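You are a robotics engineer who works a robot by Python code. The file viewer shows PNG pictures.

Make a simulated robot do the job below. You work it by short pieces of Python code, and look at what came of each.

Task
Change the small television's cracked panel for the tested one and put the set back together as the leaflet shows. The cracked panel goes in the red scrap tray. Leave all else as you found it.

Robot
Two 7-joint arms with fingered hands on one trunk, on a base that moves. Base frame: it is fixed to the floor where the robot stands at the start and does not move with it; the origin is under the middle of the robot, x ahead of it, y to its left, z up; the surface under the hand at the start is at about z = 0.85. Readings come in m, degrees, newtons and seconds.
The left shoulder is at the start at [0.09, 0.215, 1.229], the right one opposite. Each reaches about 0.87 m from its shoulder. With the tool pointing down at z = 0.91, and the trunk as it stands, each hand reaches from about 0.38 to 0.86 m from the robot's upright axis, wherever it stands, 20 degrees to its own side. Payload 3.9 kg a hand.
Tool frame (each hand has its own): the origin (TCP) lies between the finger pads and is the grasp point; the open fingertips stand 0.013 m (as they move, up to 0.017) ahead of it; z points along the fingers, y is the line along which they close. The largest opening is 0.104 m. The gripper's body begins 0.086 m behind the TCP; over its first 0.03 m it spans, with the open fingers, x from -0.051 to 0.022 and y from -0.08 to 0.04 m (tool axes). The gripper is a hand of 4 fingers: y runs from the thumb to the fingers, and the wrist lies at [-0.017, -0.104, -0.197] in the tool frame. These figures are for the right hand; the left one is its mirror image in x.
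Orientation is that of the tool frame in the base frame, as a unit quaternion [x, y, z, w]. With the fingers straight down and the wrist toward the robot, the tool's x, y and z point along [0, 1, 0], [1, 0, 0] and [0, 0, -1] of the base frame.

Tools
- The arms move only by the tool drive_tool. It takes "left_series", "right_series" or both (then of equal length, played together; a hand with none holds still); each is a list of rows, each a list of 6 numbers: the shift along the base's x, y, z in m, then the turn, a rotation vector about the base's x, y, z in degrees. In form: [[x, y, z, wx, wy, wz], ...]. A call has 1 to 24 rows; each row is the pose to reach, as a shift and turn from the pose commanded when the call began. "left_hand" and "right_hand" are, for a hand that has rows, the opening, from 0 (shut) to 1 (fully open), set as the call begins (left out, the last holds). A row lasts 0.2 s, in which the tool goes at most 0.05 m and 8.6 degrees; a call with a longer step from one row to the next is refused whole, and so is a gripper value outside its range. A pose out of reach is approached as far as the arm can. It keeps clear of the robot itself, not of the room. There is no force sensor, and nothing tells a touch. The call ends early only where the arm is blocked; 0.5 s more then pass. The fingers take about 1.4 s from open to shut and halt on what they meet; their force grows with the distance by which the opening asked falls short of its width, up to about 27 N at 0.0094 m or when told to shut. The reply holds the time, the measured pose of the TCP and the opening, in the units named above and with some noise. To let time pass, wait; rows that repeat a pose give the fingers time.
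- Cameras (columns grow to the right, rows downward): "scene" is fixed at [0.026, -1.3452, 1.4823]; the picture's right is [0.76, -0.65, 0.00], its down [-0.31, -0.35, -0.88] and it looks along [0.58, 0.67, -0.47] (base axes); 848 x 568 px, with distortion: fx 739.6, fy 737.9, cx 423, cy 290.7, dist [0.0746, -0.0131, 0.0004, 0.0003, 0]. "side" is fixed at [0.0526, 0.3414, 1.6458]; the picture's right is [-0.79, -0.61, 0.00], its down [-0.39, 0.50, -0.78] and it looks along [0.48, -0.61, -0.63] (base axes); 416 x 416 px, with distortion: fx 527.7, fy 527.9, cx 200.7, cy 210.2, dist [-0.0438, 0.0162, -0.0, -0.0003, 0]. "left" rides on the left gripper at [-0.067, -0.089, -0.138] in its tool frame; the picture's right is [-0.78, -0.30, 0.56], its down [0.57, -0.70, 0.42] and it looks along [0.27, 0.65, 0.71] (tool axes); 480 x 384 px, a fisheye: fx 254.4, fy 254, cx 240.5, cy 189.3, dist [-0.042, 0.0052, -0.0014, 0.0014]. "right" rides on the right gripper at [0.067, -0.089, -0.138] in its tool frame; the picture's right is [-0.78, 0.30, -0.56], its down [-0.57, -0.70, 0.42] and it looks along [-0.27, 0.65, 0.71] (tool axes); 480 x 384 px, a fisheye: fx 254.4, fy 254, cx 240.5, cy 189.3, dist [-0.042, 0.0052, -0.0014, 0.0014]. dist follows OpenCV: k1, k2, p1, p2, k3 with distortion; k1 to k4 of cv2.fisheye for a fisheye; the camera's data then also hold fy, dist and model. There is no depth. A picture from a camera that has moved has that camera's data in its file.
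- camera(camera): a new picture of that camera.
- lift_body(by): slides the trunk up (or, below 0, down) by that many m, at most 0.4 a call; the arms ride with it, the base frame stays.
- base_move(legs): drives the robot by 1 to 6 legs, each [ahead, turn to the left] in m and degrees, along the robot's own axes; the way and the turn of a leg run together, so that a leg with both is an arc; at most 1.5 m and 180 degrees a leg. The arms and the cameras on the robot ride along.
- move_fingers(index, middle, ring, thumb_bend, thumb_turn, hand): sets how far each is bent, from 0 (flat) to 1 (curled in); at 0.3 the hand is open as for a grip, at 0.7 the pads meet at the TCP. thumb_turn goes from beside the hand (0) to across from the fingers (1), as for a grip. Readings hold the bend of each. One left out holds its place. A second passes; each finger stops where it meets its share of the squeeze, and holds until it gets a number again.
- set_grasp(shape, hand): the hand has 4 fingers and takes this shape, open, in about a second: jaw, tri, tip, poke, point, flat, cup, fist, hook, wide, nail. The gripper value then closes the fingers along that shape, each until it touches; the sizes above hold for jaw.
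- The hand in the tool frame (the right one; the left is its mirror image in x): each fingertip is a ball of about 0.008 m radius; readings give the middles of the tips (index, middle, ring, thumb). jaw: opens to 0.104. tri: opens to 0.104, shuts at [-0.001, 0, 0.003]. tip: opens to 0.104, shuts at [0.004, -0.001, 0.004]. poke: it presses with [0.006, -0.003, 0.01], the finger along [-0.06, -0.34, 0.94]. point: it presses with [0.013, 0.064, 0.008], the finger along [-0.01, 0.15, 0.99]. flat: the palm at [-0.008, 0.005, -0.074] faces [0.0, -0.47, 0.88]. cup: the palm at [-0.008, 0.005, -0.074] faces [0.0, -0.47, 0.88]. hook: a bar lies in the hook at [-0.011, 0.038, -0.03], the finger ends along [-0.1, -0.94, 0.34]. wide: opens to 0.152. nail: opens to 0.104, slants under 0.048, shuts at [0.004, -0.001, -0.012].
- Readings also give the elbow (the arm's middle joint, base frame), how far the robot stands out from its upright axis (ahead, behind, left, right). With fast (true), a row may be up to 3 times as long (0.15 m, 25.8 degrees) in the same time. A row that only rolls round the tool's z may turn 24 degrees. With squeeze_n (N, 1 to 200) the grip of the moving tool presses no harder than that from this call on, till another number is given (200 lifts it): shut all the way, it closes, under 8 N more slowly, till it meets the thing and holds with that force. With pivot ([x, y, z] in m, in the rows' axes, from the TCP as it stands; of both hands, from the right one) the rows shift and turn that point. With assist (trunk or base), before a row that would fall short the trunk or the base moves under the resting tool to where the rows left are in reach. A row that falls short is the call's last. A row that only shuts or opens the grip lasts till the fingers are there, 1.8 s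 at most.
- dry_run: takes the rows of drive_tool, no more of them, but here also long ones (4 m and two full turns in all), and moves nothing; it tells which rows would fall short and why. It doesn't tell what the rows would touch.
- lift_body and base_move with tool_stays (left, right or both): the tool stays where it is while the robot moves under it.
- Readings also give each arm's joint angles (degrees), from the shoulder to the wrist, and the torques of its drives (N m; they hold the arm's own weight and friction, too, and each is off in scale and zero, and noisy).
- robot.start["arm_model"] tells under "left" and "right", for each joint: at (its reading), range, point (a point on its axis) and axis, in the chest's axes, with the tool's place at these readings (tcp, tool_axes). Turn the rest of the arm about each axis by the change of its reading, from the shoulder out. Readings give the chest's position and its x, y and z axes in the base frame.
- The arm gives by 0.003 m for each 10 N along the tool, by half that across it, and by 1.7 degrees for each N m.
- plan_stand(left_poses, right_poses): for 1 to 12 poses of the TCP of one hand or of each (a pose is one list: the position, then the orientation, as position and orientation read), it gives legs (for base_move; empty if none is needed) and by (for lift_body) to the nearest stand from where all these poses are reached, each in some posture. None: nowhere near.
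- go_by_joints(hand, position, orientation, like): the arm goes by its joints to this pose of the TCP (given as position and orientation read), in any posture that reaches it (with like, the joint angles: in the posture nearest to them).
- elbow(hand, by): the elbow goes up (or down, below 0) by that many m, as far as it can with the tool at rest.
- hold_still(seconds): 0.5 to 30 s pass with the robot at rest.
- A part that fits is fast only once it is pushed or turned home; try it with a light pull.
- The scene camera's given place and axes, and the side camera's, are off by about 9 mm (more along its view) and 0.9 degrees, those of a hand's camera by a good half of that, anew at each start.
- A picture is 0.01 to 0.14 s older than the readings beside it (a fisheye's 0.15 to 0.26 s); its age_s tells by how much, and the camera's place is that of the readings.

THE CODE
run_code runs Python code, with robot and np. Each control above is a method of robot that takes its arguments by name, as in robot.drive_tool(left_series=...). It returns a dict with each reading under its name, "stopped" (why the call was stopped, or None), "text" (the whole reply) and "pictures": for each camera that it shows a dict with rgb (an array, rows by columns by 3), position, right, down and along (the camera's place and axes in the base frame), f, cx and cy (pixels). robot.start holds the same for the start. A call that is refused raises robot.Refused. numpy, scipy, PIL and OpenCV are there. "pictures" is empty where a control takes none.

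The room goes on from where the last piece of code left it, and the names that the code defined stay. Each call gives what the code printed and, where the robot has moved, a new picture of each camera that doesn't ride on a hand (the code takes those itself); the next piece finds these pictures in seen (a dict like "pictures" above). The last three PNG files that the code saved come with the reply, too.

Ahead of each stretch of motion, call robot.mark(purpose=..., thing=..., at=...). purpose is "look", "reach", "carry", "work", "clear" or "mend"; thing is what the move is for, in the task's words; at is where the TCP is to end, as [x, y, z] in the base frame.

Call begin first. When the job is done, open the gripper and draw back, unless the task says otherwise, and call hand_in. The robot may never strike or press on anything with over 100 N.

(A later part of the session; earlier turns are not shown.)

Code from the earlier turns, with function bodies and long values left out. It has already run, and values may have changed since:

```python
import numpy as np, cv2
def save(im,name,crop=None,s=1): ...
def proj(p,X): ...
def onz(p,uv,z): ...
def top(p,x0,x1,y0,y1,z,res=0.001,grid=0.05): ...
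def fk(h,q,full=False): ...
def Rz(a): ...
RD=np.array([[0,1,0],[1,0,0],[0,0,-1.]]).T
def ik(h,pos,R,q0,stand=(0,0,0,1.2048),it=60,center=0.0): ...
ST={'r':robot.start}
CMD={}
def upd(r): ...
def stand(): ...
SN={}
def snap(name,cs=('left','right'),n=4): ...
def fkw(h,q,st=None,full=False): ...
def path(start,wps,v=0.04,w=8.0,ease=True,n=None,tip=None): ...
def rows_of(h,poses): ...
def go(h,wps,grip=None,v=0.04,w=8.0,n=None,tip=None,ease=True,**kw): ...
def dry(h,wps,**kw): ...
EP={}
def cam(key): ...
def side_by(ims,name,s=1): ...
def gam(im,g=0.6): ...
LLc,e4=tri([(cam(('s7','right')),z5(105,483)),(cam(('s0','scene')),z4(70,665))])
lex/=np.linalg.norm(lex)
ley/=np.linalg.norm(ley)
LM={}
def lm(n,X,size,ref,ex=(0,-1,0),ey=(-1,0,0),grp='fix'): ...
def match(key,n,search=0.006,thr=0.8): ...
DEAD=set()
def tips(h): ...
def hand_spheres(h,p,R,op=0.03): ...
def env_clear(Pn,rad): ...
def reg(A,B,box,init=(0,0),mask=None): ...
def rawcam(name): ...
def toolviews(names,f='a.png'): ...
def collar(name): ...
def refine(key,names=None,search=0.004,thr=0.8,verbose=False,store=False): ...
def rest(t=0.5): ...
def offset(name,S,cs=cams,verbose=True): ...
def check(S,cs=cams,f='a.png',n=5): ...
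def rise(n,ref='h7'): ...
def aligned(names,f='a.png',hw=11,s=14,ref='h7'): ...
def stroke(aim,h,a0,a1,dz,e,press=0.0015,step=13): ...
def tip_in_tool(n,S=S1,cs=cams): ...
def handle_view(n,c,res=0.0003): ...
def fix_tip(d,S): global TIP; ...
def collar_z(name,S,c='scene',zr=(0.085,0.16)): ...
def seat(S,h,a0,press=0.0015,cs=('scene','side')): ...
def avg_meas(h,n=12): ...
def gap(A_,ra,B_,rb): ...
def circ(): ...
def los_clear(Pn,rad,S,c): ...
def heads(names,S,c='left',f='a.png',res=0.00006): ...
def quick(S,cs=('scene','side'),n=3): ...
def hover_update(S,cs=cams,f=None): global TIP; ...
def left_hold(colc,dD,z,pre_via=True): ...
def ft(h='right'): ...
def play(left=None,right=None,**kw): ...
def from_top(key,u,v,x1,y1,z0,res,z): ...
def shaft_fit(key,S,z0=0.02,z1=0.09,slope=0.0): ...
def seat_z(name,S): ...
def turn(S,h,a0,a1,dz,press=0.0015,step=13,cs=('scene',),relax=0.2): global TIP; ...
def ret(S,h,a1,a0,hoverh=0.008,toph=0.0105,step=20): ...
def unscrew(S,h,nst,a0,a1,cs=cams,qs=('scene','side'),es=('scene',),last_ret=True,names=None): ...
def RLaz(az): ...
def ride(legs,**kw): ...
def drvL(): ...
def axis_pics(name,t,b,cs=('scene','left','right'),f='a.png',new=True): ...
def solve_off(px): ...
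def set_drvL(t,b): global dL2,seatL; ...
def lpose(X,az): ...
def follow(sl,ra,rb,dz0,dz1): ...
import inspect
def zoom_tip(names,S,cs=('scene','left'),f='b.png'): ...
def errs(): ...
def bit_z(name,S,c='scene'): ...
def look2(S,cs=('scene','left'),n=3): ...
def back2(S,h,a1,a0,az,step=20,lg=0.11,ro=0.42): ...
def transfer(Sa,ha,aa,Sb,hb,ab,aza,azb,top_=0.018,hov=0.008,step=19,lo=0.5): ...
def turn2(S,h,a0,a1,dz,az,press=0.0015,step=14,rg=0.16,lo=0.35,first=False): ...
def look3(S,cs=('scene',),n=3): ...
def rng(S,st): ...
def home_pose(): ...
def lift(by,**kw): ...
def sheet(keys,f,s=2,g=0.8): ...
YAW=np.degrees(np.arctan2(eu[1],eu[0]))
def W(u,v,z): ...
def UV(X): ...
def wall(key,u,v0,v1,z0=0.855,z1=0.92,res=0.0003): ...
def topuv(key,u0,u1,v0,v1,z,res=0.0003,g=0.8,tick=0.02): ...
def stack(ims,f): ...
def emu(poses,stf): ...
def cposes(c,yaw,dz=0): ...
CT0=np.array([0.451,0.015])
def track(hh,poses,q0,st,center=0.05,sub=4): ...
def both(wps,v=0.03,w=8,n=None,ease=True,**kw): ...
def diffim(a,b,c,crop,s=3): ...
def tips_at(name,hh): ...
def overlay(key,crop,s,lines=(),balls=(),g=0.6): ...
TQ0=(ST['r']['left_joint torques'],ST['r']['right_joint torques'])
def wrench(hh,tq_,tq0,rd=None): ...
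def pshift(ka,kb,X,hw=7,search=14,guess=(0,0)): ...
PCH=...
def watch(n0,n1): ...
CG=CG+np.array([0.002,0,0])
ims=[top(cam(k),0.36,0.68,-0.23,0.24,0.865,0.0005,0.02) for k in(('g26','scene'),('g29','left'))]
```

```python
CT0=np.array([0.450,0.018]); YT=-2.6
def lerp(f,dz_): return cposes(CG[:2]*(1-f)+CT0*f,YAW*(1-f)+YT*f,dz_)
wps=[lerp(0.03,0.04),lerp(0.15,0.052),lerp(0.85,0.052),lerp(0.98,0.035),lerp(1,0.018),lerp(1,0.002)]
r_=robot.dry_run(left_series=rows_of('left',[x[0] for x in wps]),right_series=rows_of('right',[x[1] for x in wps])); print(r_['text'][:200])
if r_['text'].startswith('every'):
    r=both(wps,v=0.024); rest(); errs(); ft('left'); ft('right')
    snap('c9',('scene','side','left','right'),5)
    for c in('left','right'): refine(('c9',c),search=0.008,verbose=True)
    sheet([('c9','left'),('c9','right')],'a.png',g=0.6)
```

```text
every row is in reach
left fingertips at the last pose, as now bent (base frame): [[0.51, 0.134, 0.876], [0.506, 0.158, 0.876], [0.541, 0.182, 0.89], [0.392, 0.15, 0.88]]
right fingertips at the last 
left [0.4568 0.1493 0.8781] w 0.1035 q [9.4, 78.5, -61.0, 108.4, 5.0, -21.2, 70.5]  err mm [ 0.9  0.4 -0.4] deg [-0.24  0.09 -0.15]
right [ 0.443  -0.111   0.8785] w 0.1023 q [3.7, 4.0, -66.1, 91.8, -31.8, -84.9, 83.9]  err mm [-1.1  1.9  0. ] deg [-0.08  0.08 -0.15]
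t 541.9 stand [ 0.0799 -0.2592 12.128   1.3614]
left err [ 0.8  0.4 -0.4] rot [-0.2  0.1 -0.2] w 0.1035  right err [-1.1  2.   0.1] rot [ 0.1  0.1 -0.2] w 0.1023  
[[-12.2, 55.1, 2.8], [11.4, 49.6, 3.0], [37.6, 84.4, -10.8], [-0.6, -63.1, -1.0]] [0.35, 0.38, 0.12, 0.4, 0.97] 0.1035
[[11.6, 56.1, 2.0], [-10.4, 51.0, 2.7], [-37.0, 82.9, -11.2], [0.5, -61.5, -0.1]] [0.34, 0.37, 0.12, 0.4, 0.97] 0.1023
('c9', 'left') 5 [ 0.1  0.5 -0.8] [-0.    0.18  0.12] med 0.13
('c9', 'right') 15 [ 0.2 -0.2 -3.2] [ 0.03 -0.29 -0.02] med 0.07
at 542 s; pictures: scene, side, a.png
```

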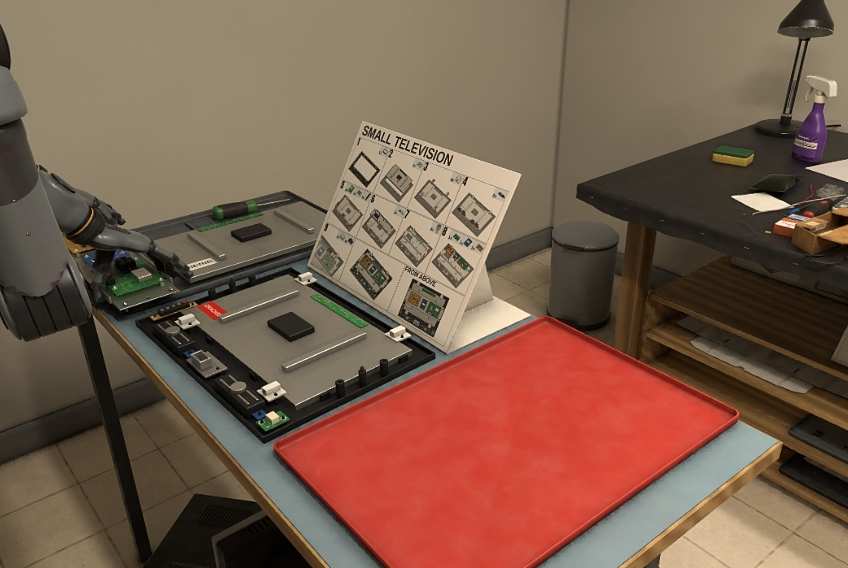

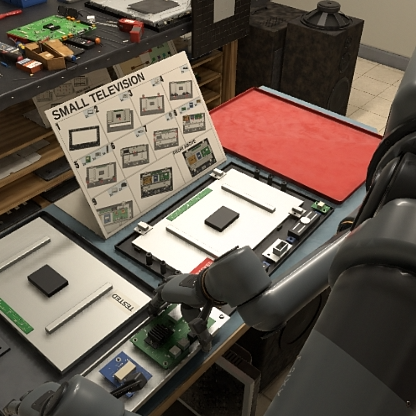

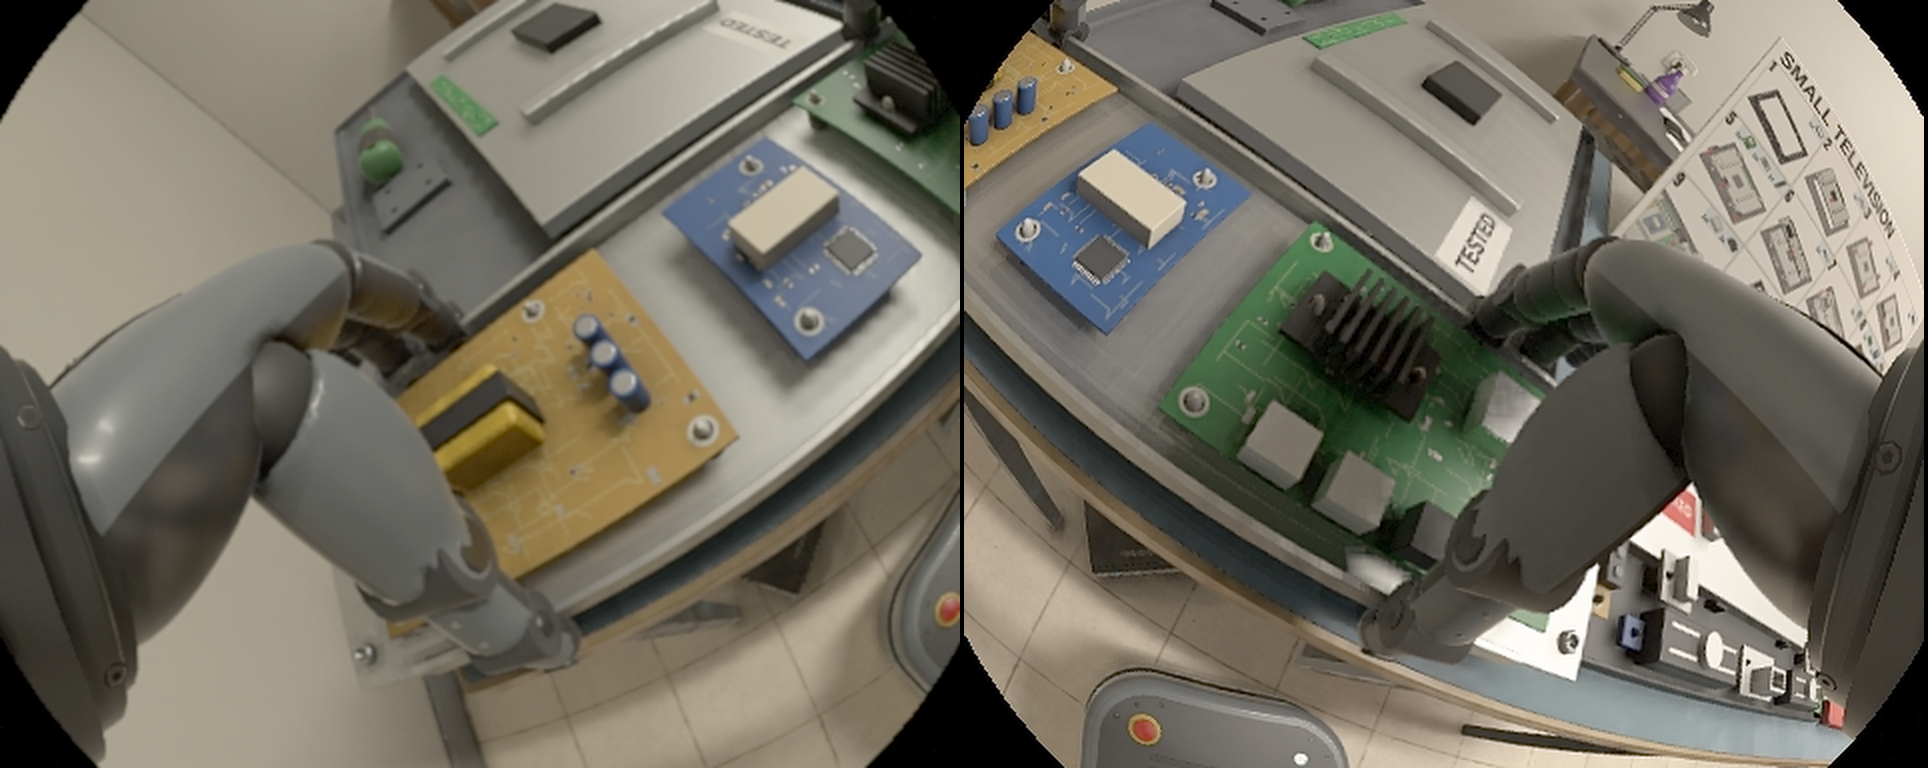

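```python
p=cam(('c9','left')); print('wall foot',np.round(onz(p,np.array([235,365.]),0.0),2),np.round(onz(p,np.array([222,345.]),0.0),2),ST['r']['left_elbow'])
r=both([cposes(CT0,YT,-0.003)],n=2,quiet=True); TQ3=(ST['r']['left_joint torques'],ST['r']['right_joint torques']); errs()
for z in(-0.008,-0.0105,-0.0125):
    r=both([cposes(CT0,YT,z)],n=1,quiet=True); errs(); F_=[wrench(hh,ST['r'][hh+'_joint torques'],TQ3[i]) for i,hh in enumerate(('left','right'))]; print(z,F_)
    n_='c10_%d'%round(-z*1e3); snap(n_,('scene','side'),3); print(pshift(('c9','scene'),(n_,'scene'),[0.408,-0.15,0.894],hw=6,search=12),pshift(('c9','side'),(n_,'side'),[0.455,-0.05,0.9],hw=6,search=12))
    if F_[0][2]+F_[1][2]<-8: break
ft('left'); ft('right'); ZSET=z
side_by([gam(cam((k,'scene'))['rgb'][235:335,80:220],0.5) for k in('c9',n_)],'b.png',6)
```

```text
wall foot [[0.45 0.82 0.  ]] [[0.57 0.85 0.  ]] [0.0837, 0.2521, 1.2838]
left err [-0.  -0.2  0.5] rot [-0.1  0.1  0. ] w 0.1035  right err [-0.1  0.4  1.4] rot [ 0.1  0.1 -0.1] w 0.1023  
left err [-0.6 -0.2  1.4] rot [0. 0. 0.] w 0.1035  right err [-1.9  2.2  0.5] rot [ 0.1  0.1 -0.2] w 0.1023  
-0.008 [array([ 0.6,  2.2, -0.4]), array([-0.4, -2.1, -1.1])]
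(array([0.92, 4.95]), 0.96) (array([0.87, 3.63]), 0.9)
left err [-0.4  0.9  1.5] rot [0. 0. 0.] w 0.1035  right err [-1.2  0.9  2.4] rot [ 0.1  0.1 -0.1] w 0.1023  
-0.0105 [array([ 1.9,  3. , -1.9]), array([-0.6, -2.1, -0.4])]
(array([0.93, 6.49]), 0.93) (array([0.81, 4.22]), 0.97)
left err [-0.1  1.   3.1] rot [ 0.1 -0.1  0. ] w 0.1035  right err [-1.3  0.9  2.4] rot [-0.  -0.2 -0.1] w 0.1023  
-0.0125 [array([ 0. ,  1.6, -2.2]), array([ 0.7, -0.4, -3.5])]
(array([1.71, 6.82]), 0.92) (array([0.83, 4.52]), 0.94)
[[-12.2, 55.1, 2.8], [11.6, 48.6, 3.1], [37.6, 84.4, -10.8], [-0.6, -63.1, -1.0]] [0.35, 0.38, 0.12, 0.4, 0.97] 0.1035
[[11.6, 56.1, 2.0], [-10.4, 51.0, 2.7], [-37.0, 82.9, -11.2], [0.5, -61.5, -0.1]] [0.34, 0.37, 0.12, 0.4, 0.97] 0.1023
at 546 s; pictures: scene, side, b.png
```

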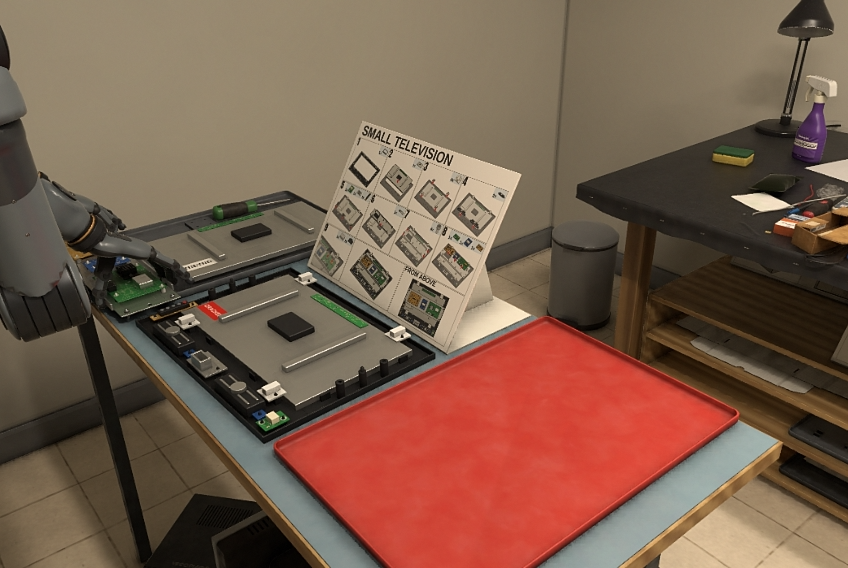

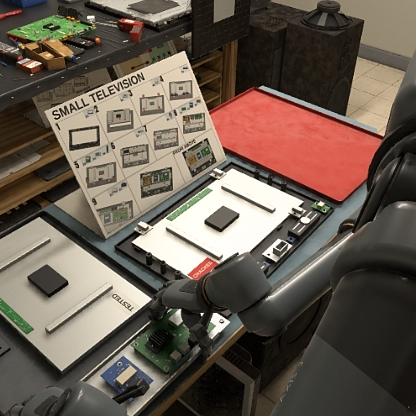

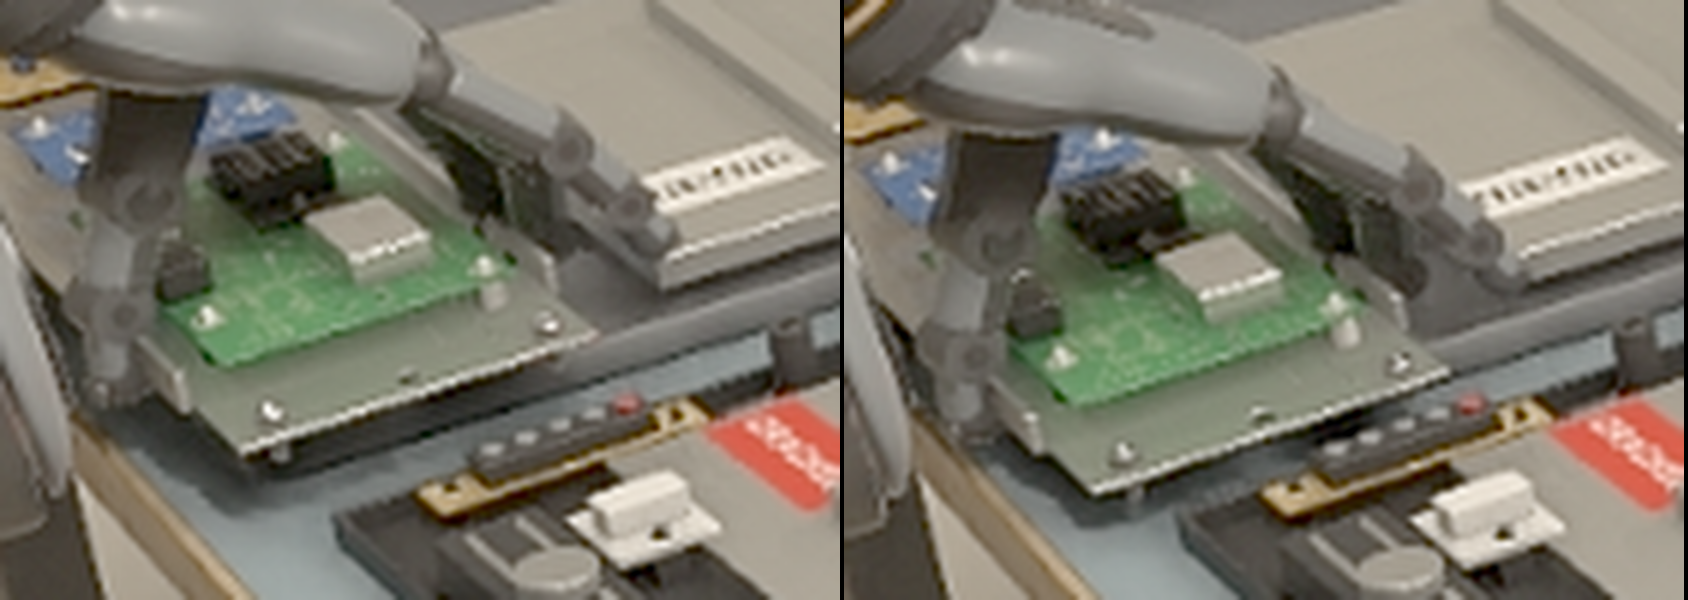

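```python
robot.mark(purpose='clear',thing='chassis (resting on the grey tray)',at=[float(v) for v in cposes(CT0,YT,0.09)[0][0]])
for hh in('right','left'):
    r=upd(robot.move_fingers(index=0.26,middle=0.26,thumb_bend=0.08,hand=hh))
errs(); ft('left'); ft('right')
snap('c11',('scene','side','left','right'),5)
for c in('left','right'): refine(('c11',c),search=0.008,verbose=True)
print(pshift(('c9','scene'),('c11','scene'),[0.408,-0.15,0.894],hw=6,search=12),pshift(('c9','side'),('c11','side'),[0.455,-0.05,0.9],hw=6,search=12))
side_by([gam(cam((k,'scene'))['rgb'][235:335,80:220],0.5) for k in(n_,'c11')],'b.png',6); sheet([('c11','left'),('c11','right')],'a.png',g=0.6)
```

```text
left err [-0.7  0.2  0.7] rot [ 0.2 -0.2  0.2] w 0.1252  right err [-2.2  1.4  1.2] rot [ 0.   0.2 -0.2] w 0.1220  
[[-13.3, 65.5, 0.2], [10.9, 67.3, 3.1], [37.6, 84.4, -10.8], [1.2, -74.5, -4.8]] [0.26, 0.26, 0.12, 0.09, 0.97] 0.1252
[[13.1, 67.0, -0.8], [-11.4, 66.5, 2.6], [-37.0, 82.9, -11.2], [-1.6, -68.8, -3.0]] [0.25, 0.27, 0.12, 0.23, 0.98] 0.122
('c11', 'left') 3 [-2.   0.7 -0.4] [0.05 0.07 0.06] med 0.13
('c11', 'right') 14 [-0.3  0.1 -1.4] [-0.07 -0.02  0.02] med 0.09
(array([0.57, 7.99]), 0.95) (array([0.95, 5.79]), 0.96)
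at 548 s; pictures: scene, side, b.png, a.png
```

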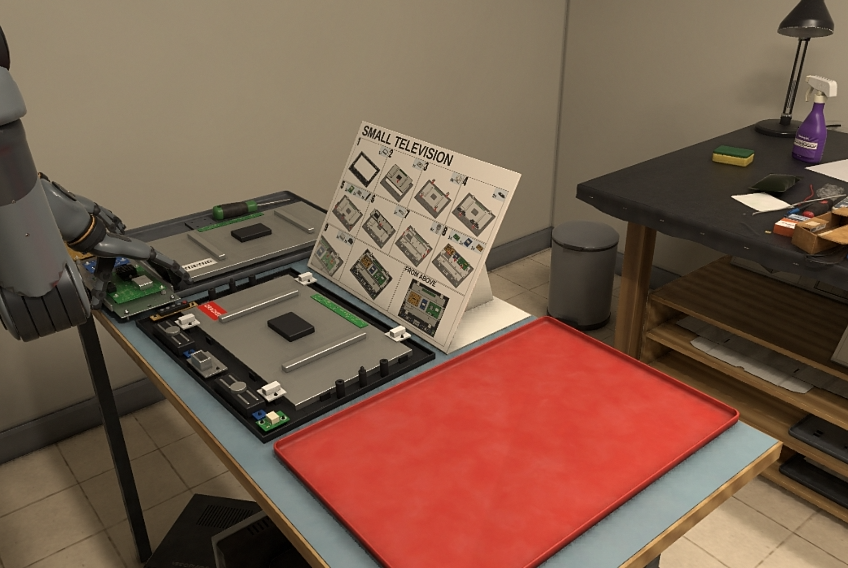

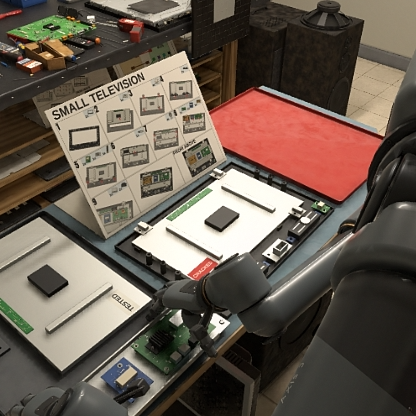

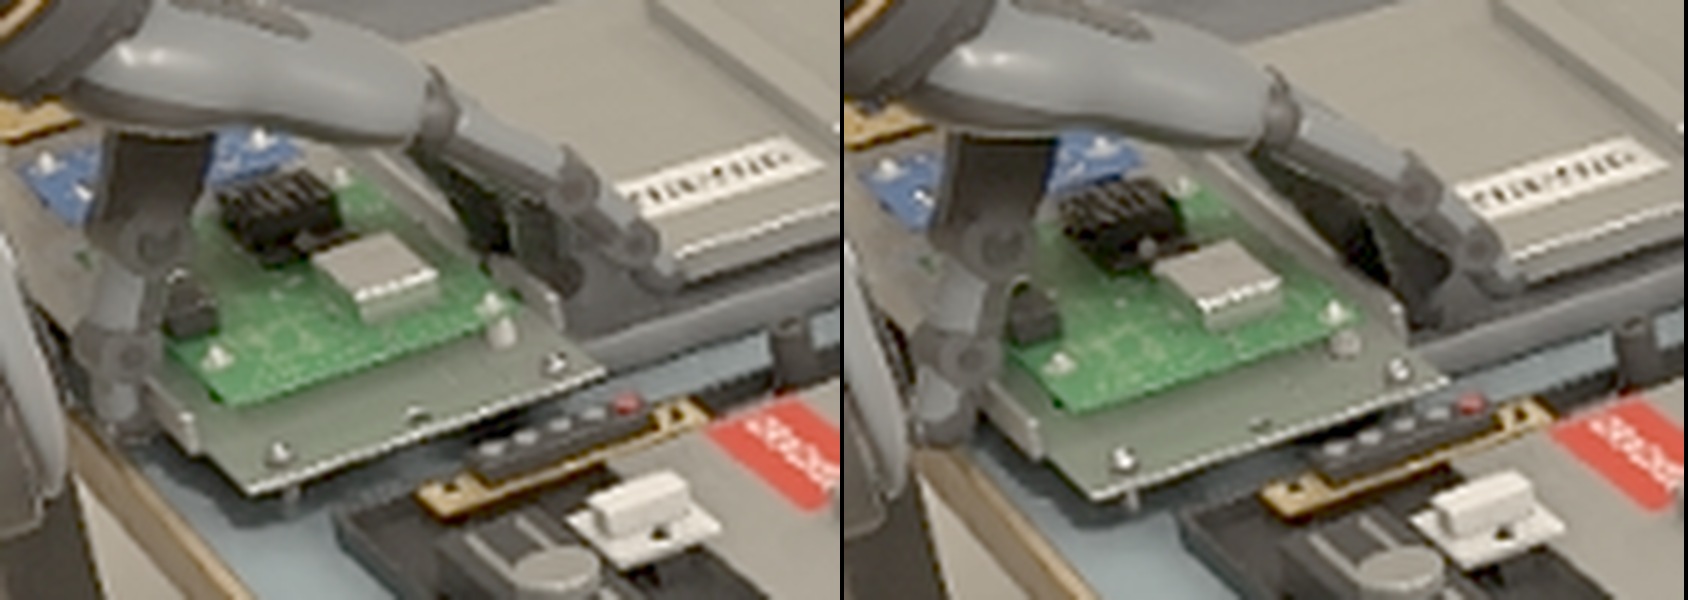

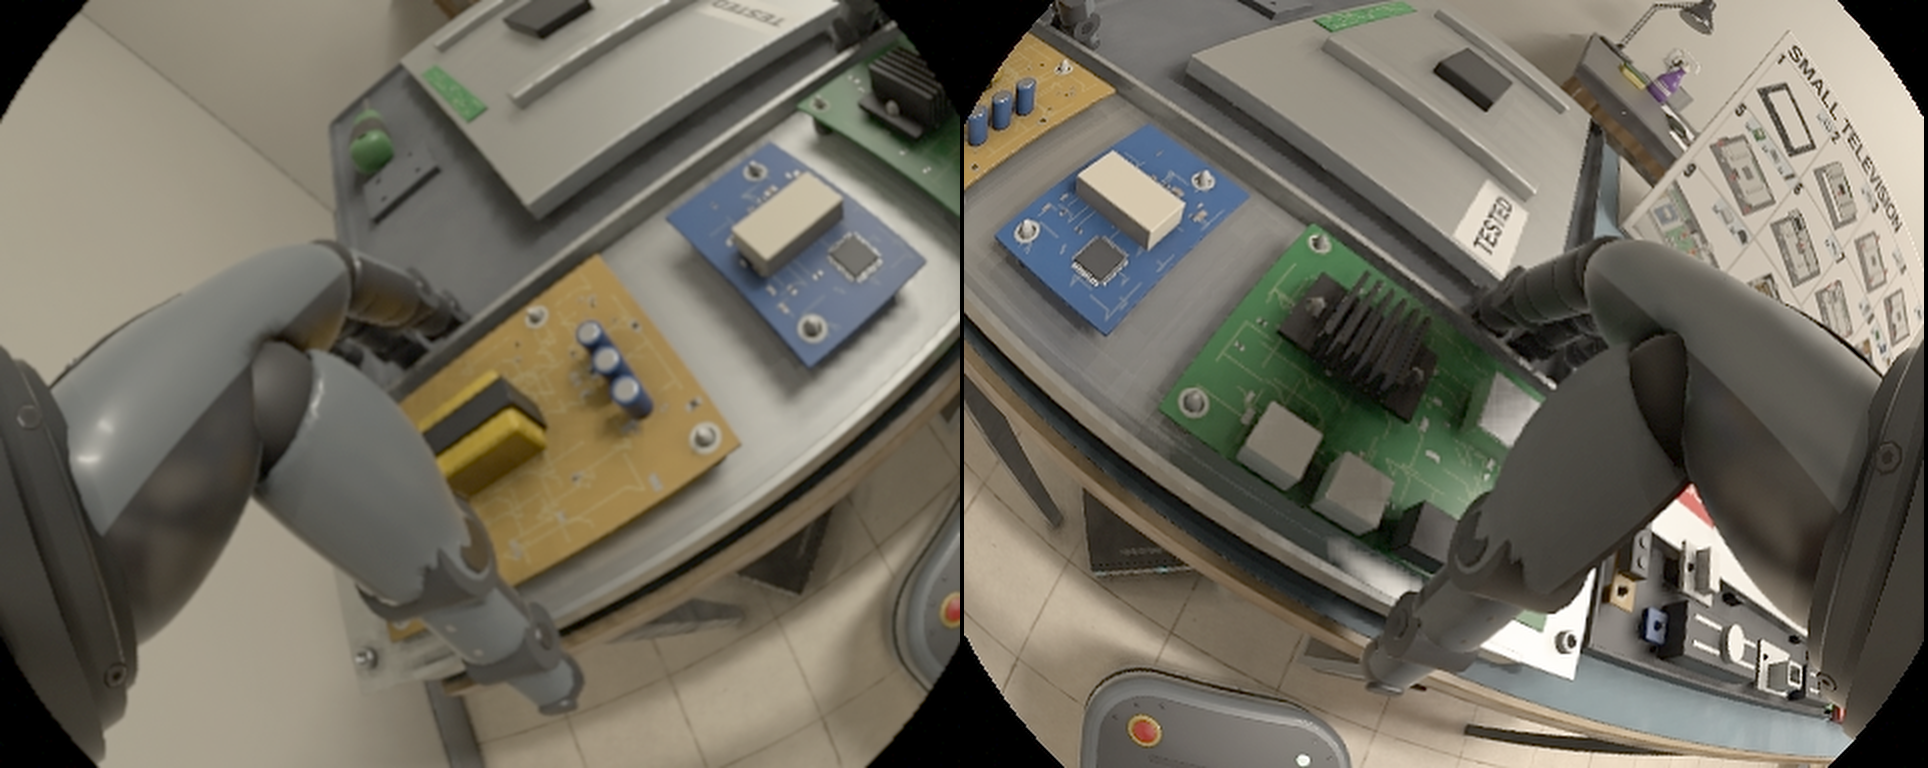

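```python
print({g:[n for n in LM if LM[n]['grp']==g] for g in set(LM[n]['grp'] for n in LM)})
CL0={'LN':(-0.116,0.134),'LF':(0.116,0.134),'RN':(-0.116,-0.136),'RF':(0.116,-0.136)}
def best_views(X,n=4,keys=None,minel=0.5):
    o=[]
    for k in (keys or SN):
        if k[1] not in('left','right') or k not in EP: continue
        p=cam(k); v=p['position']-X; d=np.linalg.norm(v); u=proj(p,X)[0]
        if v[2]/d<minel or -v@p['along']/d<0.3 or not(12<u[0]<468 and 12<u[1]<372): continue
        x=u[0] if k[1]=='left' else 479-u[0]
        if x<270 and u[1]>115 and u[1]<350 and not(x<100 and u[1]>330): continue
        o.append((d/np.sqrt(v[2]/d)*(1.25 if k[1]=='left' else 1),k))
    o.sort(key=lambda x:x[0]); out=[]
    for s,k in o:
        if all(np.linalg.norm(cam(k)['position']-cam(j)['position'])>0.04 for j in out): out.append(k)
    return out[:n]
rows=[]
for nme,(u,v) in CL0.items():
    ks=best_views(W(u,v,0.87),5); print(nme,ks)
    rows.append(np.concatenate([np.pad(topuv(k,u-0.027,u+0.027,v-0.027,v+0.027,0.8675,res=0.00018,tick=0.01,g=1.0)[:299,:299],((0,0),(0,3),(0,0))) for k in ks],1))
stack(rows,'a.png')
```

```text
{'chassis': ['pblN', 'pblF', 'bh0', 'bh1', 'bh2', 'bh3', 'gh0', 'gh1', 'gh2', 'gh3', 'pinRp', 'pinLp', 'chRF'], 'tested': ['tested', 'tgs0', 'tgs1'], 'block': ['ph1', 'ph2', 'ph3', 'ph4'], 'panel': ['cracked', 'gsL', 'gsR', 'pRFp'], 'tv': ['tab0', 'tab1', 'tab2', 'dskL', 'dskR', 'tab3', 'br0', 'br1'], 'fix': ['L0', 'L1', 'L2', 'L3', 'L4', 'L5', 'L6', 'L7', 'L8', 'L9', 'L10', 'L11', 'L12', 'L13', 'L14', 'L15', 'L16', 'L17', 'L18', 'L19', 'L20', 'L21', 'L22']}
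LN [('c1', 'left'), ('h3', 'right'), ('s11', 'right'), ('h4', 'right'), ('h28', 'right')]
LF [('h4', 'right'), ('g7', 'right'), ('h35', 'right'), ('h2', 'right'), ('c1', 'right')]
RN [('g21', 'right'), ('g19', 'right'), ('g9', 'right'), ('s1', 'right'), ('s8', 'right')]
RF [('g17', 'right'), ('h50', 'right'), ('g21', 'right'), ('g18', 'right'), ('g9', 'right')]
at 548 s; pictures: a.png
```

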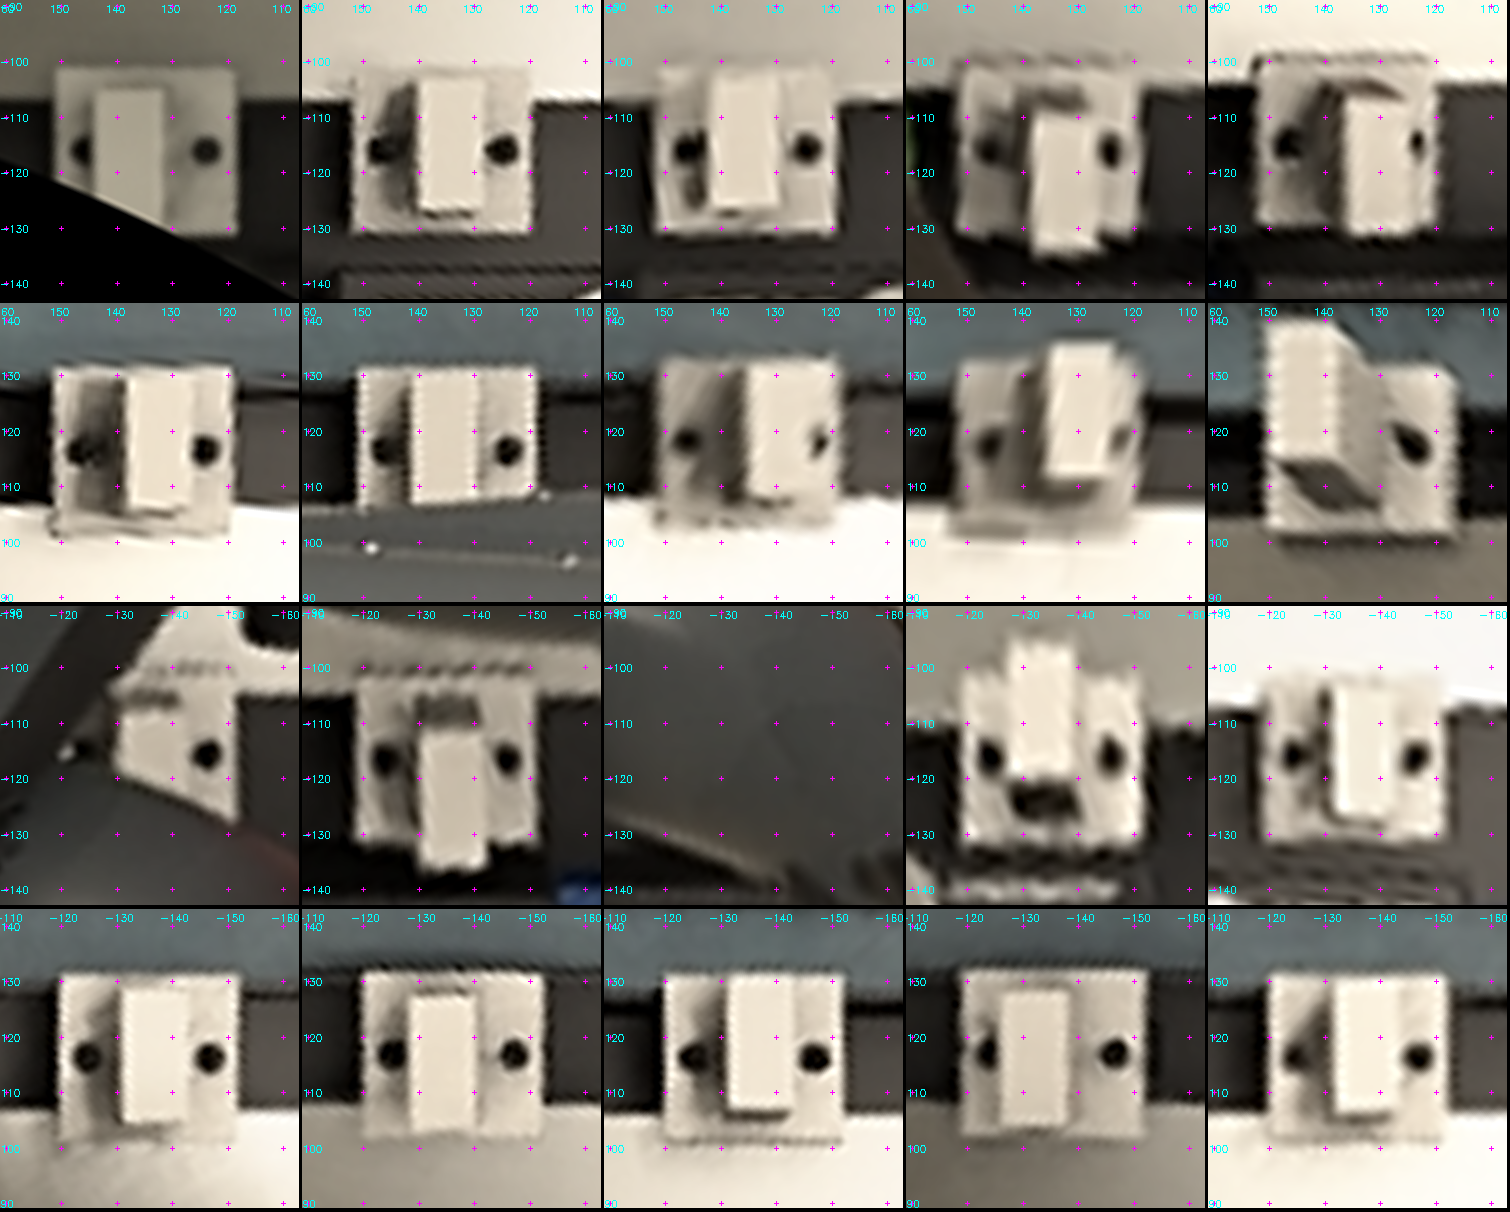

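```python
CL0={'LN':(-0.1162,0.135),'LF':(0.1162,0.135),'RN':(-0.1162,-0.135),'RF':(0.1162,-0.135)}
RC_=Rz(YAW-90)@RD
SLOT={'LF':(0.637,0.130),'RF':(0.602,0.131),'LN':(0.567,0.133),'RN':(0.532,0.134)}
qL=np.array(ST['r']['left_joint angles'])
for st in((0.08,-0.26,-12,1.30),(0.08,-0.26,-20,1.30),(0.08,-0.26,-20,1.36),(0.08,-0.26,-26,1.30)):
    print(st)
    ps=[(np.array([0.6,-0.12,0.97]),Rz(-35)@RD)]+[(W(*CL0[k],0.879),RC_) for k in('LN','RN','RF','LF')]+[(np.array([*SLOT[k],0.87]),RC_) for k in('LF','RN')]
    for x in track('left',ps,qL,st,sub=6): print('   ',x)
print([round(env_clear(*[a_[3:] for a_ in hand_spheres('left',W(*CL0[k],0.879+0.03),RC_,0.025)]),3) for k in CL0])
A_,ra=hand_spheres('left',W(*CL0['RF'],0.879),RC_,0.025); nl=np.cross(ley,lex); print(np.round((A_-LLc)@nl-ra,3))
```

```text
(0.08, -0.26, -12, 1.3)
    ([34, 93, -67, 132, 34, -33, 56], np.float64(0.0), [0.33, 0.2, 1.31])
    ([47, 67, -89, 129, 49, -29, 2], np.float64(0.0), [0.41, 0.14, 1.23])
    ([55, 17, -83, 93, 47, -44, 13], np.float64(0.0), [0.45, -0.09, 1.14])
    ([74, -13, -57, 9, 95, -49, -61], np.float64(26.6), [0.41, -0.26, 1.22])
    ([72, 9, -108, 5, 163, -69, -89], np.float64(60.7), [0.47, -0.16, 1.2])
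    ([54, 47, -96, 3, 163, -92, -125], np.float64(37.9), [0.45, 0.05, 1.19])
    ([45, 50, -92, 3, 163, -99, -132], np.float64(96.8), [0.43, 0.07, 1.17])
(0.08, -0.26, -20, 1.3)
    ([15, 106, -57, 134, 21, -24, 72], np.float64(0.0), [0.35, 0.18, 1.36])
    ([35, 77, -83, 134, 42, -27, 7], np.float64(0.0), [0.42, 0.13, 1.24])
    ([49, 26, -79, 100, 42, -46, 17], np.float64(0.0), [0.47, -0.09, 1.13])
    ([66, 10, -66, 42, 92, -46, -42], np.float64(0.0), [0.48, -0.2, 1.19])
    ([43, 57, -59, 88, 96, -47, -47], np.float64(0.0), [0.47, 0.05, 1.2])
    ([7, 82, -31, 69, 131, -69, -104], np.float64(0.0), [0.36, 0.18, 1.25])
    ([-31, 91, -7, 90, 139, -57, -109], np.float64(0.0), [0.29, 0.21, 1.3])
(0.08, -0.26, -20, 1.36)
    ([11, 95, -58, 126, 12, -25, 73], np.float64(0.0), [0.35, 0.19, 1.36])
    ([40, 70, -96, 122, 29, -18, 18], np.float64(0.0), [0.44, 0.11, 1.28])
    ([51, 23, -88, 90, 39, -35, 21], np.float64(0.0), [0.47, -0.11, 1.19])
    ([66, -5, -57, 14, 94, -45, -62], np.float64(22.1), [0.43, -0.26, 1.25])
    ([63, 15, -103, 3, 163, -66, -96], np.float64(58.9), [0.48, -0.17, 1.23])
    ([41, 51, -87, 3, 163, -87, -130], np.float64(23.8), [0.46, 0.04, 1.22])
    ([33, 53, -82, 3, 163, -94, -136], np.float64(127.4), [0.43, 0.06, 1.21])
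(0.08, -0.26, -26, 1.3)
    ([0, 118, -51, 131, -12, -13, 111], np.float64(0.0), [0.37, 0.14, 1.42])
    ([27, 84, -79, 136, 35, -23, 13], np.float64(0.0), [0.43, 0.13, 1.26])
    ([45, 33, -77, 105, 38, -46, 20], np.float64(0.0), [0.48, -0.09, 1.13])
    ([61, 24, -68, 58, 88, -43, -32], np.float64(0.0), [0.51, -0.17, 1.19])
    ([38, 66, -58, 94, 99, -43, -47], np.float64(0.0), [0.48, 0.06, 1.22])
    ([-6, 87, -26, 69, 140, -67, -110], np.float64(0.0), [0.38, 0.16, 1.27])
    ([-51, 89, 8, 89, 143, -57, -113], np.float64(0.0), [0.31, 0.19, 1.31])
[np.float64(0.041), np.float64(0.036), np.float64(0.041), np.float64(0.031)]
[0.043 0.025 0.035 0.056 0.038 0.016 0.033 0.049 0.059 0.067 0.037 0.051
 0.06  0.071 0.08  0.158 0.135]
at 548 s; pictures: none, as the robot has not moved
```

```python
STF=(0.08,-0.26,-24,stand()[3]-0.06)
pl_,pr_=cposes(CT0,YT,-0.0125)
hl=emu([(W(-0.11,0.135,0.97),RC_)],STF)[0]; hr=emu([(np.array([0.385,-0.70,1.02]),Rz(-24)@RD)],STF)[0]; print(hl[0],hr[0])
wl=[(pl_[0]+[0,0,0.03],pl_[1]),(pl_[0]+[0,-0.005,0.08],pl_[1]),hl]; wr=[(pr_[0]+[0,0,0.03],pr_[1]),(pr_[0]+[0,-0.005,0.08],pr_[1]),hr]
N=15
def tpath(hh,wps,ns):
    out=[]; cur=CMD[hh]
    for w_,n_ in zip(wps,ns): out+=path(cur,[w_],n=n_,ease=False); cur=w_
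    return out
sl=tpath('left',wl[:2],(2,2))+path(wl[1],[hl],n=10); sr=tpath('right',wr[:2],(2,2))+path(wr[1],[hr],n=10)
print(min(gap(*hand_spheres('left',*a_,0.15),*hand_spheres('right',*b_,0.15)) for a_,b_ in zip(sl,sr)))
r_=robot.dry_run(left_series=rows_of('left',sl),right_series=rows_of('right',sr)); print(r_['text'][:200])
if r_['text'].startswith('every'):
    r=play(left=sl,right=sr)
    robot.mark(purpose='reach',thing='panel clip (near left)',at=[float(v) for v in W(-0.11,0.135,0.879)])
    r=upd(robot.set_grasp(shape='tip',hand='left')); ft('left')
    r=ride([[0,-36.1]]); r=lift(-0.06)
    snap('k1',('scene','side','left','right'),5)
    for c in('left','right'): refine(('k1',c),search=0.008,verbose=True)
    sheet([('k1','left'),('k1','right')],'a.png',g=0.8)
```

```text
[ 0.39620836 -0.04379471  1.03      ] [ 0.58478624 -0.43471433  1.08      ]
0.07800000000000001
every row is in reach
left fingertips at the last pose, as now bent (base frame): [[0.422, -0.105, 1.03], [0.443, -0.093, 1.027], [0.474, -0.092, 1.041], [0.354, 0.019, 1.035]]
right fingertips at the
left [ 0.3938 -0.0447  1.0306] w 0.121 q [97.2, 90.3, -142.7, 143.7, 25.3, -10.7, 37.1]  err mm [-2.4 -0.9  0.6] deg [-0.29 -0.21 -0.09]
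right [ 0.5833 -0.4349  1.0797] w 0.1141 q [-9.6, 41.9, -7.7, 139.2, 22.8, -82.1, 32.9]  err mm [-1.5 -0.2 -0.3] deg [ 0.02 -0.16 -0.12]
t 552.6 stand [ 0.0796 -0.2596 12.1336  1.3598]
[[-12.1, 57.6, 3.9], [10.3, -2.9, -41.5], [30.1, -7.3, -47.1], [-0.2, -59.3, 0.5]] [0.31, 0.9, 0.92, 0.37, 0.97] 0.0963
left [ 0.4588 -0.2762  1.0318] w 0.0916 q [97.2, 90.5, -142.8, 143.8, 25.3, -10.7, 37.0]  err mm [-1.6  0.5  0.9] deg [-0.11  0.   -0.  ]
right [ 0.3782 -0.703   1.0794] w 0.1141 q [-9.6, 41.9, -7.7, 139.2, 22.8, -82.0, 32.8]  err mm [-0.2  0.1 -0.3] deg [-0.02 -0.08 -0.11]
t 556.3 stand [  0.0792  -0.2596 -24.6839   1.3598]
left [ 0.4598 -0.2759  0.9714] w 0.0916 q [96.8, 90.4, -142.3, 143.8, 25.8, -10.9, 36.6]  err mm [-0.6  0.8  0. ] deg [-0.23  0.   -0.12]
right [ 0.3783 -0.7035  1.0194] w 0.1141 q [-9.6, 41.8, -7.7, 139.1, 22.7, -82.0, 32.8]  err mm [-0.1 -0.4 -0.8] deg [ 0.02  0.08 -0.11]
t 558.4 stand [  0.0787  -0.2587 -24.6891   1.3003]
('k1', 'left') 7 [-0.   0.4 -0.2] [ 0.1  -0.06 -0.34] med 0.21
('k1', 'right') 6 [-0.6  0.   0. ] [-0.02  0.06  0.04] med 0.17
at 561 s; pictures: scene, side, a.png
```

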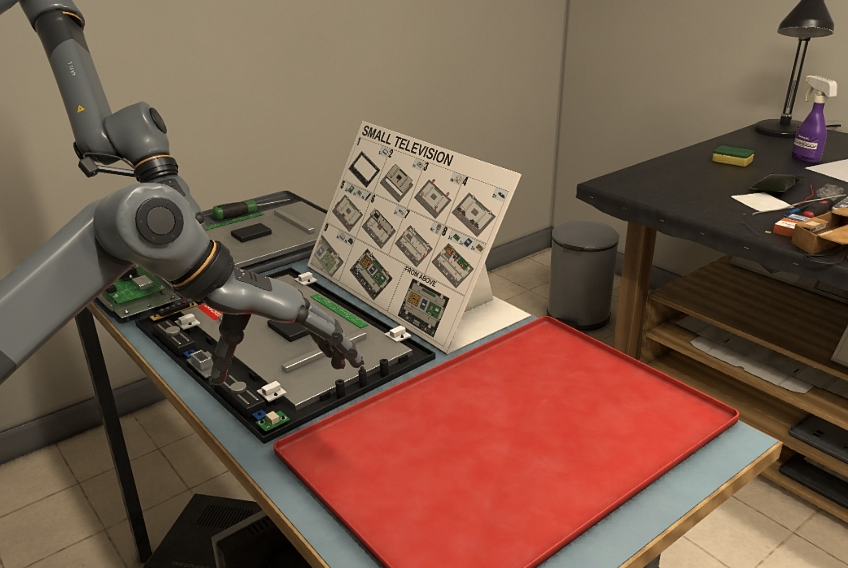

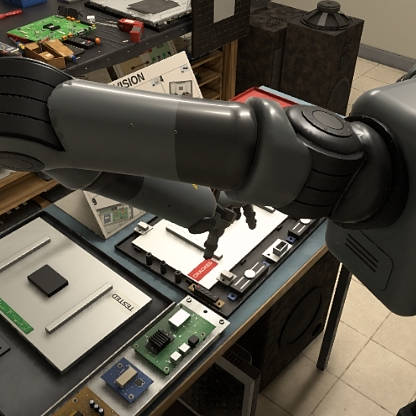

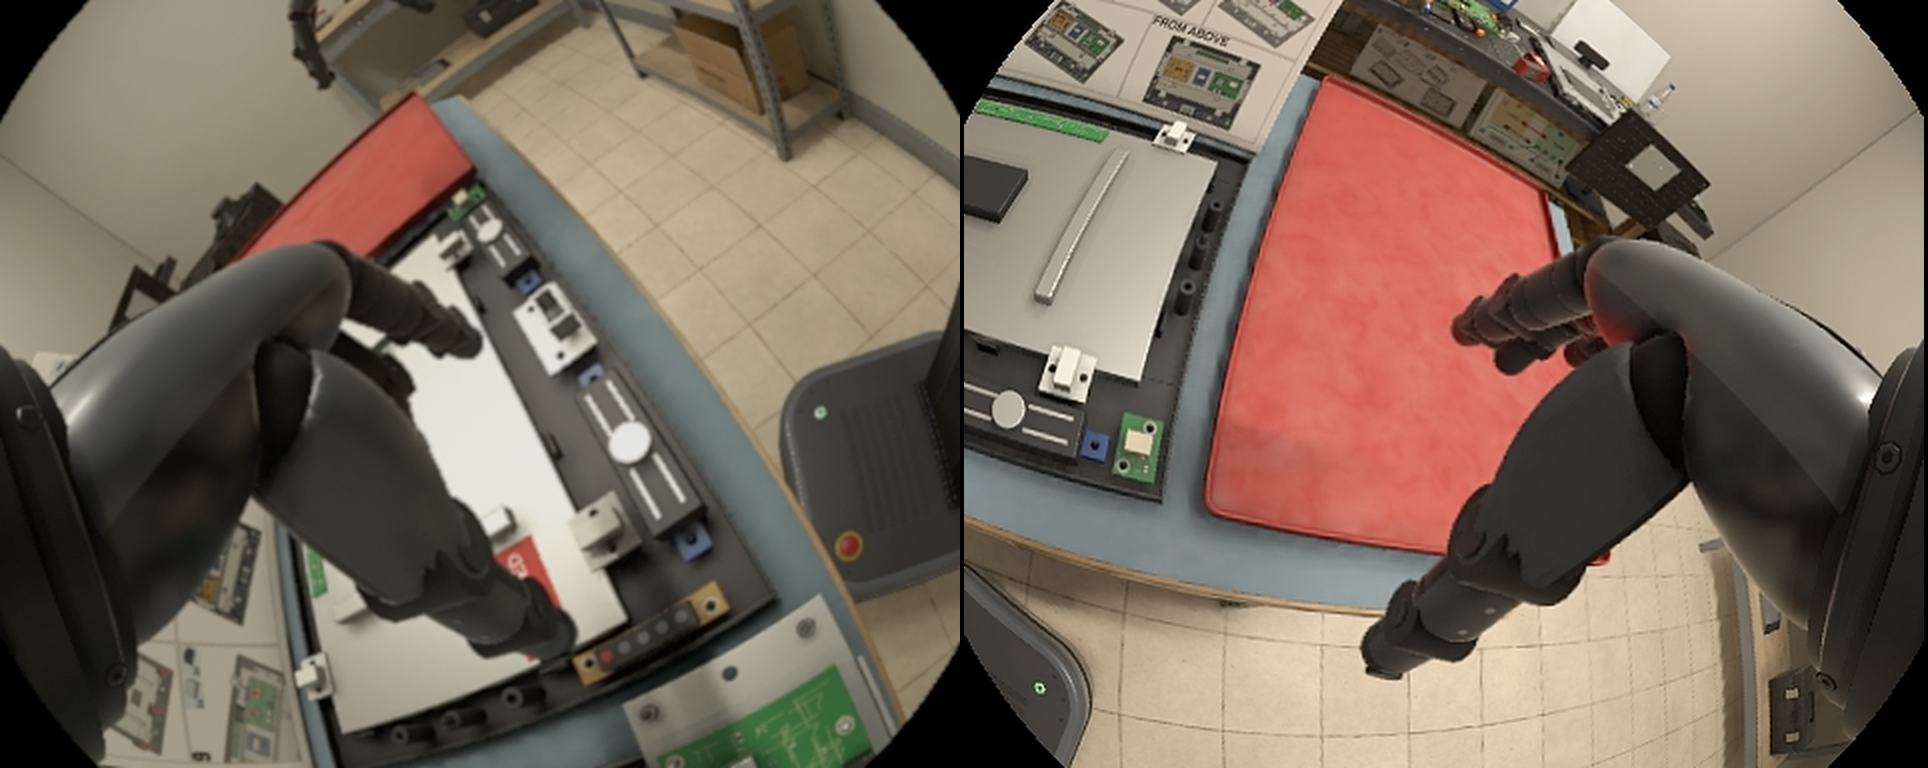

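```python
w=[(W(-0.106,0.135,0.879),RC_),(W(-0.106,0.135,0.94),RC_),(np.array([*SLOT['LN'],0.94]),RC_),(np.array([*SLOT['LN'],0.868]),RC_),(np.array([*SLOT['LN'],0.94]),RC_),(W(0.114,0.135,0.94),RC_),(W(0.114,0.135,0.879),RC_),(np.array([*SLOT['LF'],0.94]),RC_),(np.array([*SLOT['LF'],0.868]),RC_),(W(0.114,-0.135,0.93),RC_),(W(0.114,-0.135,0.879),RC_),(W(-0.106,-0.135,0.879),RC_)]
r_=dry('left',w)
if r_['text'].startswith('every'):
    r=go('left',[(W(-0.106,0.135,0.898),RC_)],grip=0.29,v=0.022); rest(); ft('left'); errs()
    snap('k2',('scene','side','left'),5); refine(('k2','left'),search=0.008,verbose=True); print([UV(t).tolist() for t in tips('left')])
    sheet([('k2','left')],'a.png',s=2.5,g=0.8)
```

```text
left hand would fall short: row 4, 5 (row 4: joint 3, 5 at its end (1 is at the shoulder); short by 0.054 m and 0.0 degrees; another posture of the arm reaches the last pose; with assist the robot looks for a place from which the rows are in reach)
left fingertips at the last pose, as now bent (base frame): [[0.446, -0.6, 0.875], [0.471, -0.539, 0.923], [0.49, -0.536, 0.932], [0.461, -0.482, 0.877]]
at 563 s; pictures: scene, side
```

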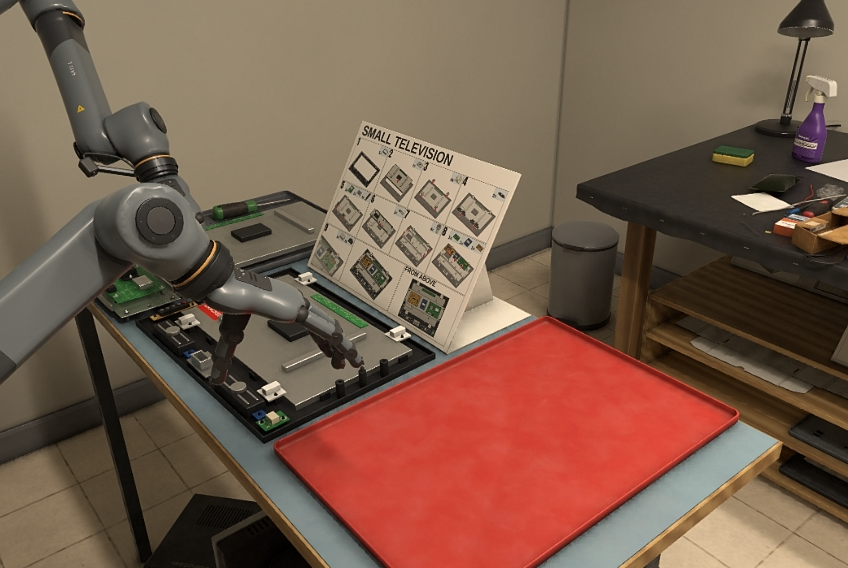

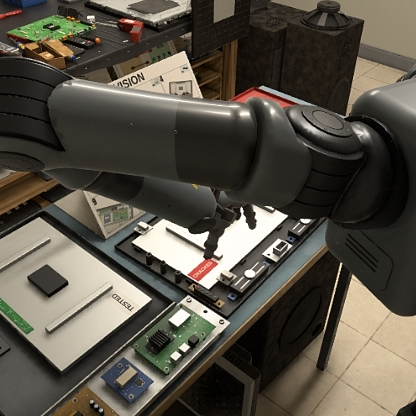

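```python
print(ST['r']['left_elbow'])
# null-space family at this pose, by my own model
q=np.array(ST['r']['left_joint angles']); st=stand()
for k in range(9):
    P_,Rq,pts,axs=fk('left',q,True); J=np.r_[np.cross(axs,P_-pts).T,axs.T]; nv=np.linalg.svd(J)[2][-1]; nv*=-np.sign(nv[0])
    q,e=ik('left',*CMD['left'],q+nv*20,st); print(np.round(q),np.round(fkw('left',q,st,True)[2][3],3))
```

```text
[0.455, 0.0945, 1.3937]
[  99.   89. -145.  143.   22.  -10.   41.] [0.458 0.091 1.396]
[  99.   89. -145.  143.   22.  -10.   41.] [0.458 0.091 1.396]
[  99.   89. -145.  143.   22.  -10.   41.] [0.458 0.091 1.396]
[  99.   89. -145.  143.   22.  -10.   41.] [0.458 0.091 1.396]
[  99.   89. -145.  143.   22.  -10.   41.] [0.458 0.091 1.396]
[  99.   89. -145.  143.   22.  -10.   41.] [0.458 0.091 1.396]
[  99.   89. -145.  143.   22.  -10.   41.] [0.458 0.091 1.396]
[  99.   89. -145.  143.   22.  -10.   41.] [0.458 0.091 1.396]
[  99.   89. -145.  143.   22.  -10.   41.] [0.458 0.091 1.396]
at 563 s; pictures: none, as the robot has not moved
```

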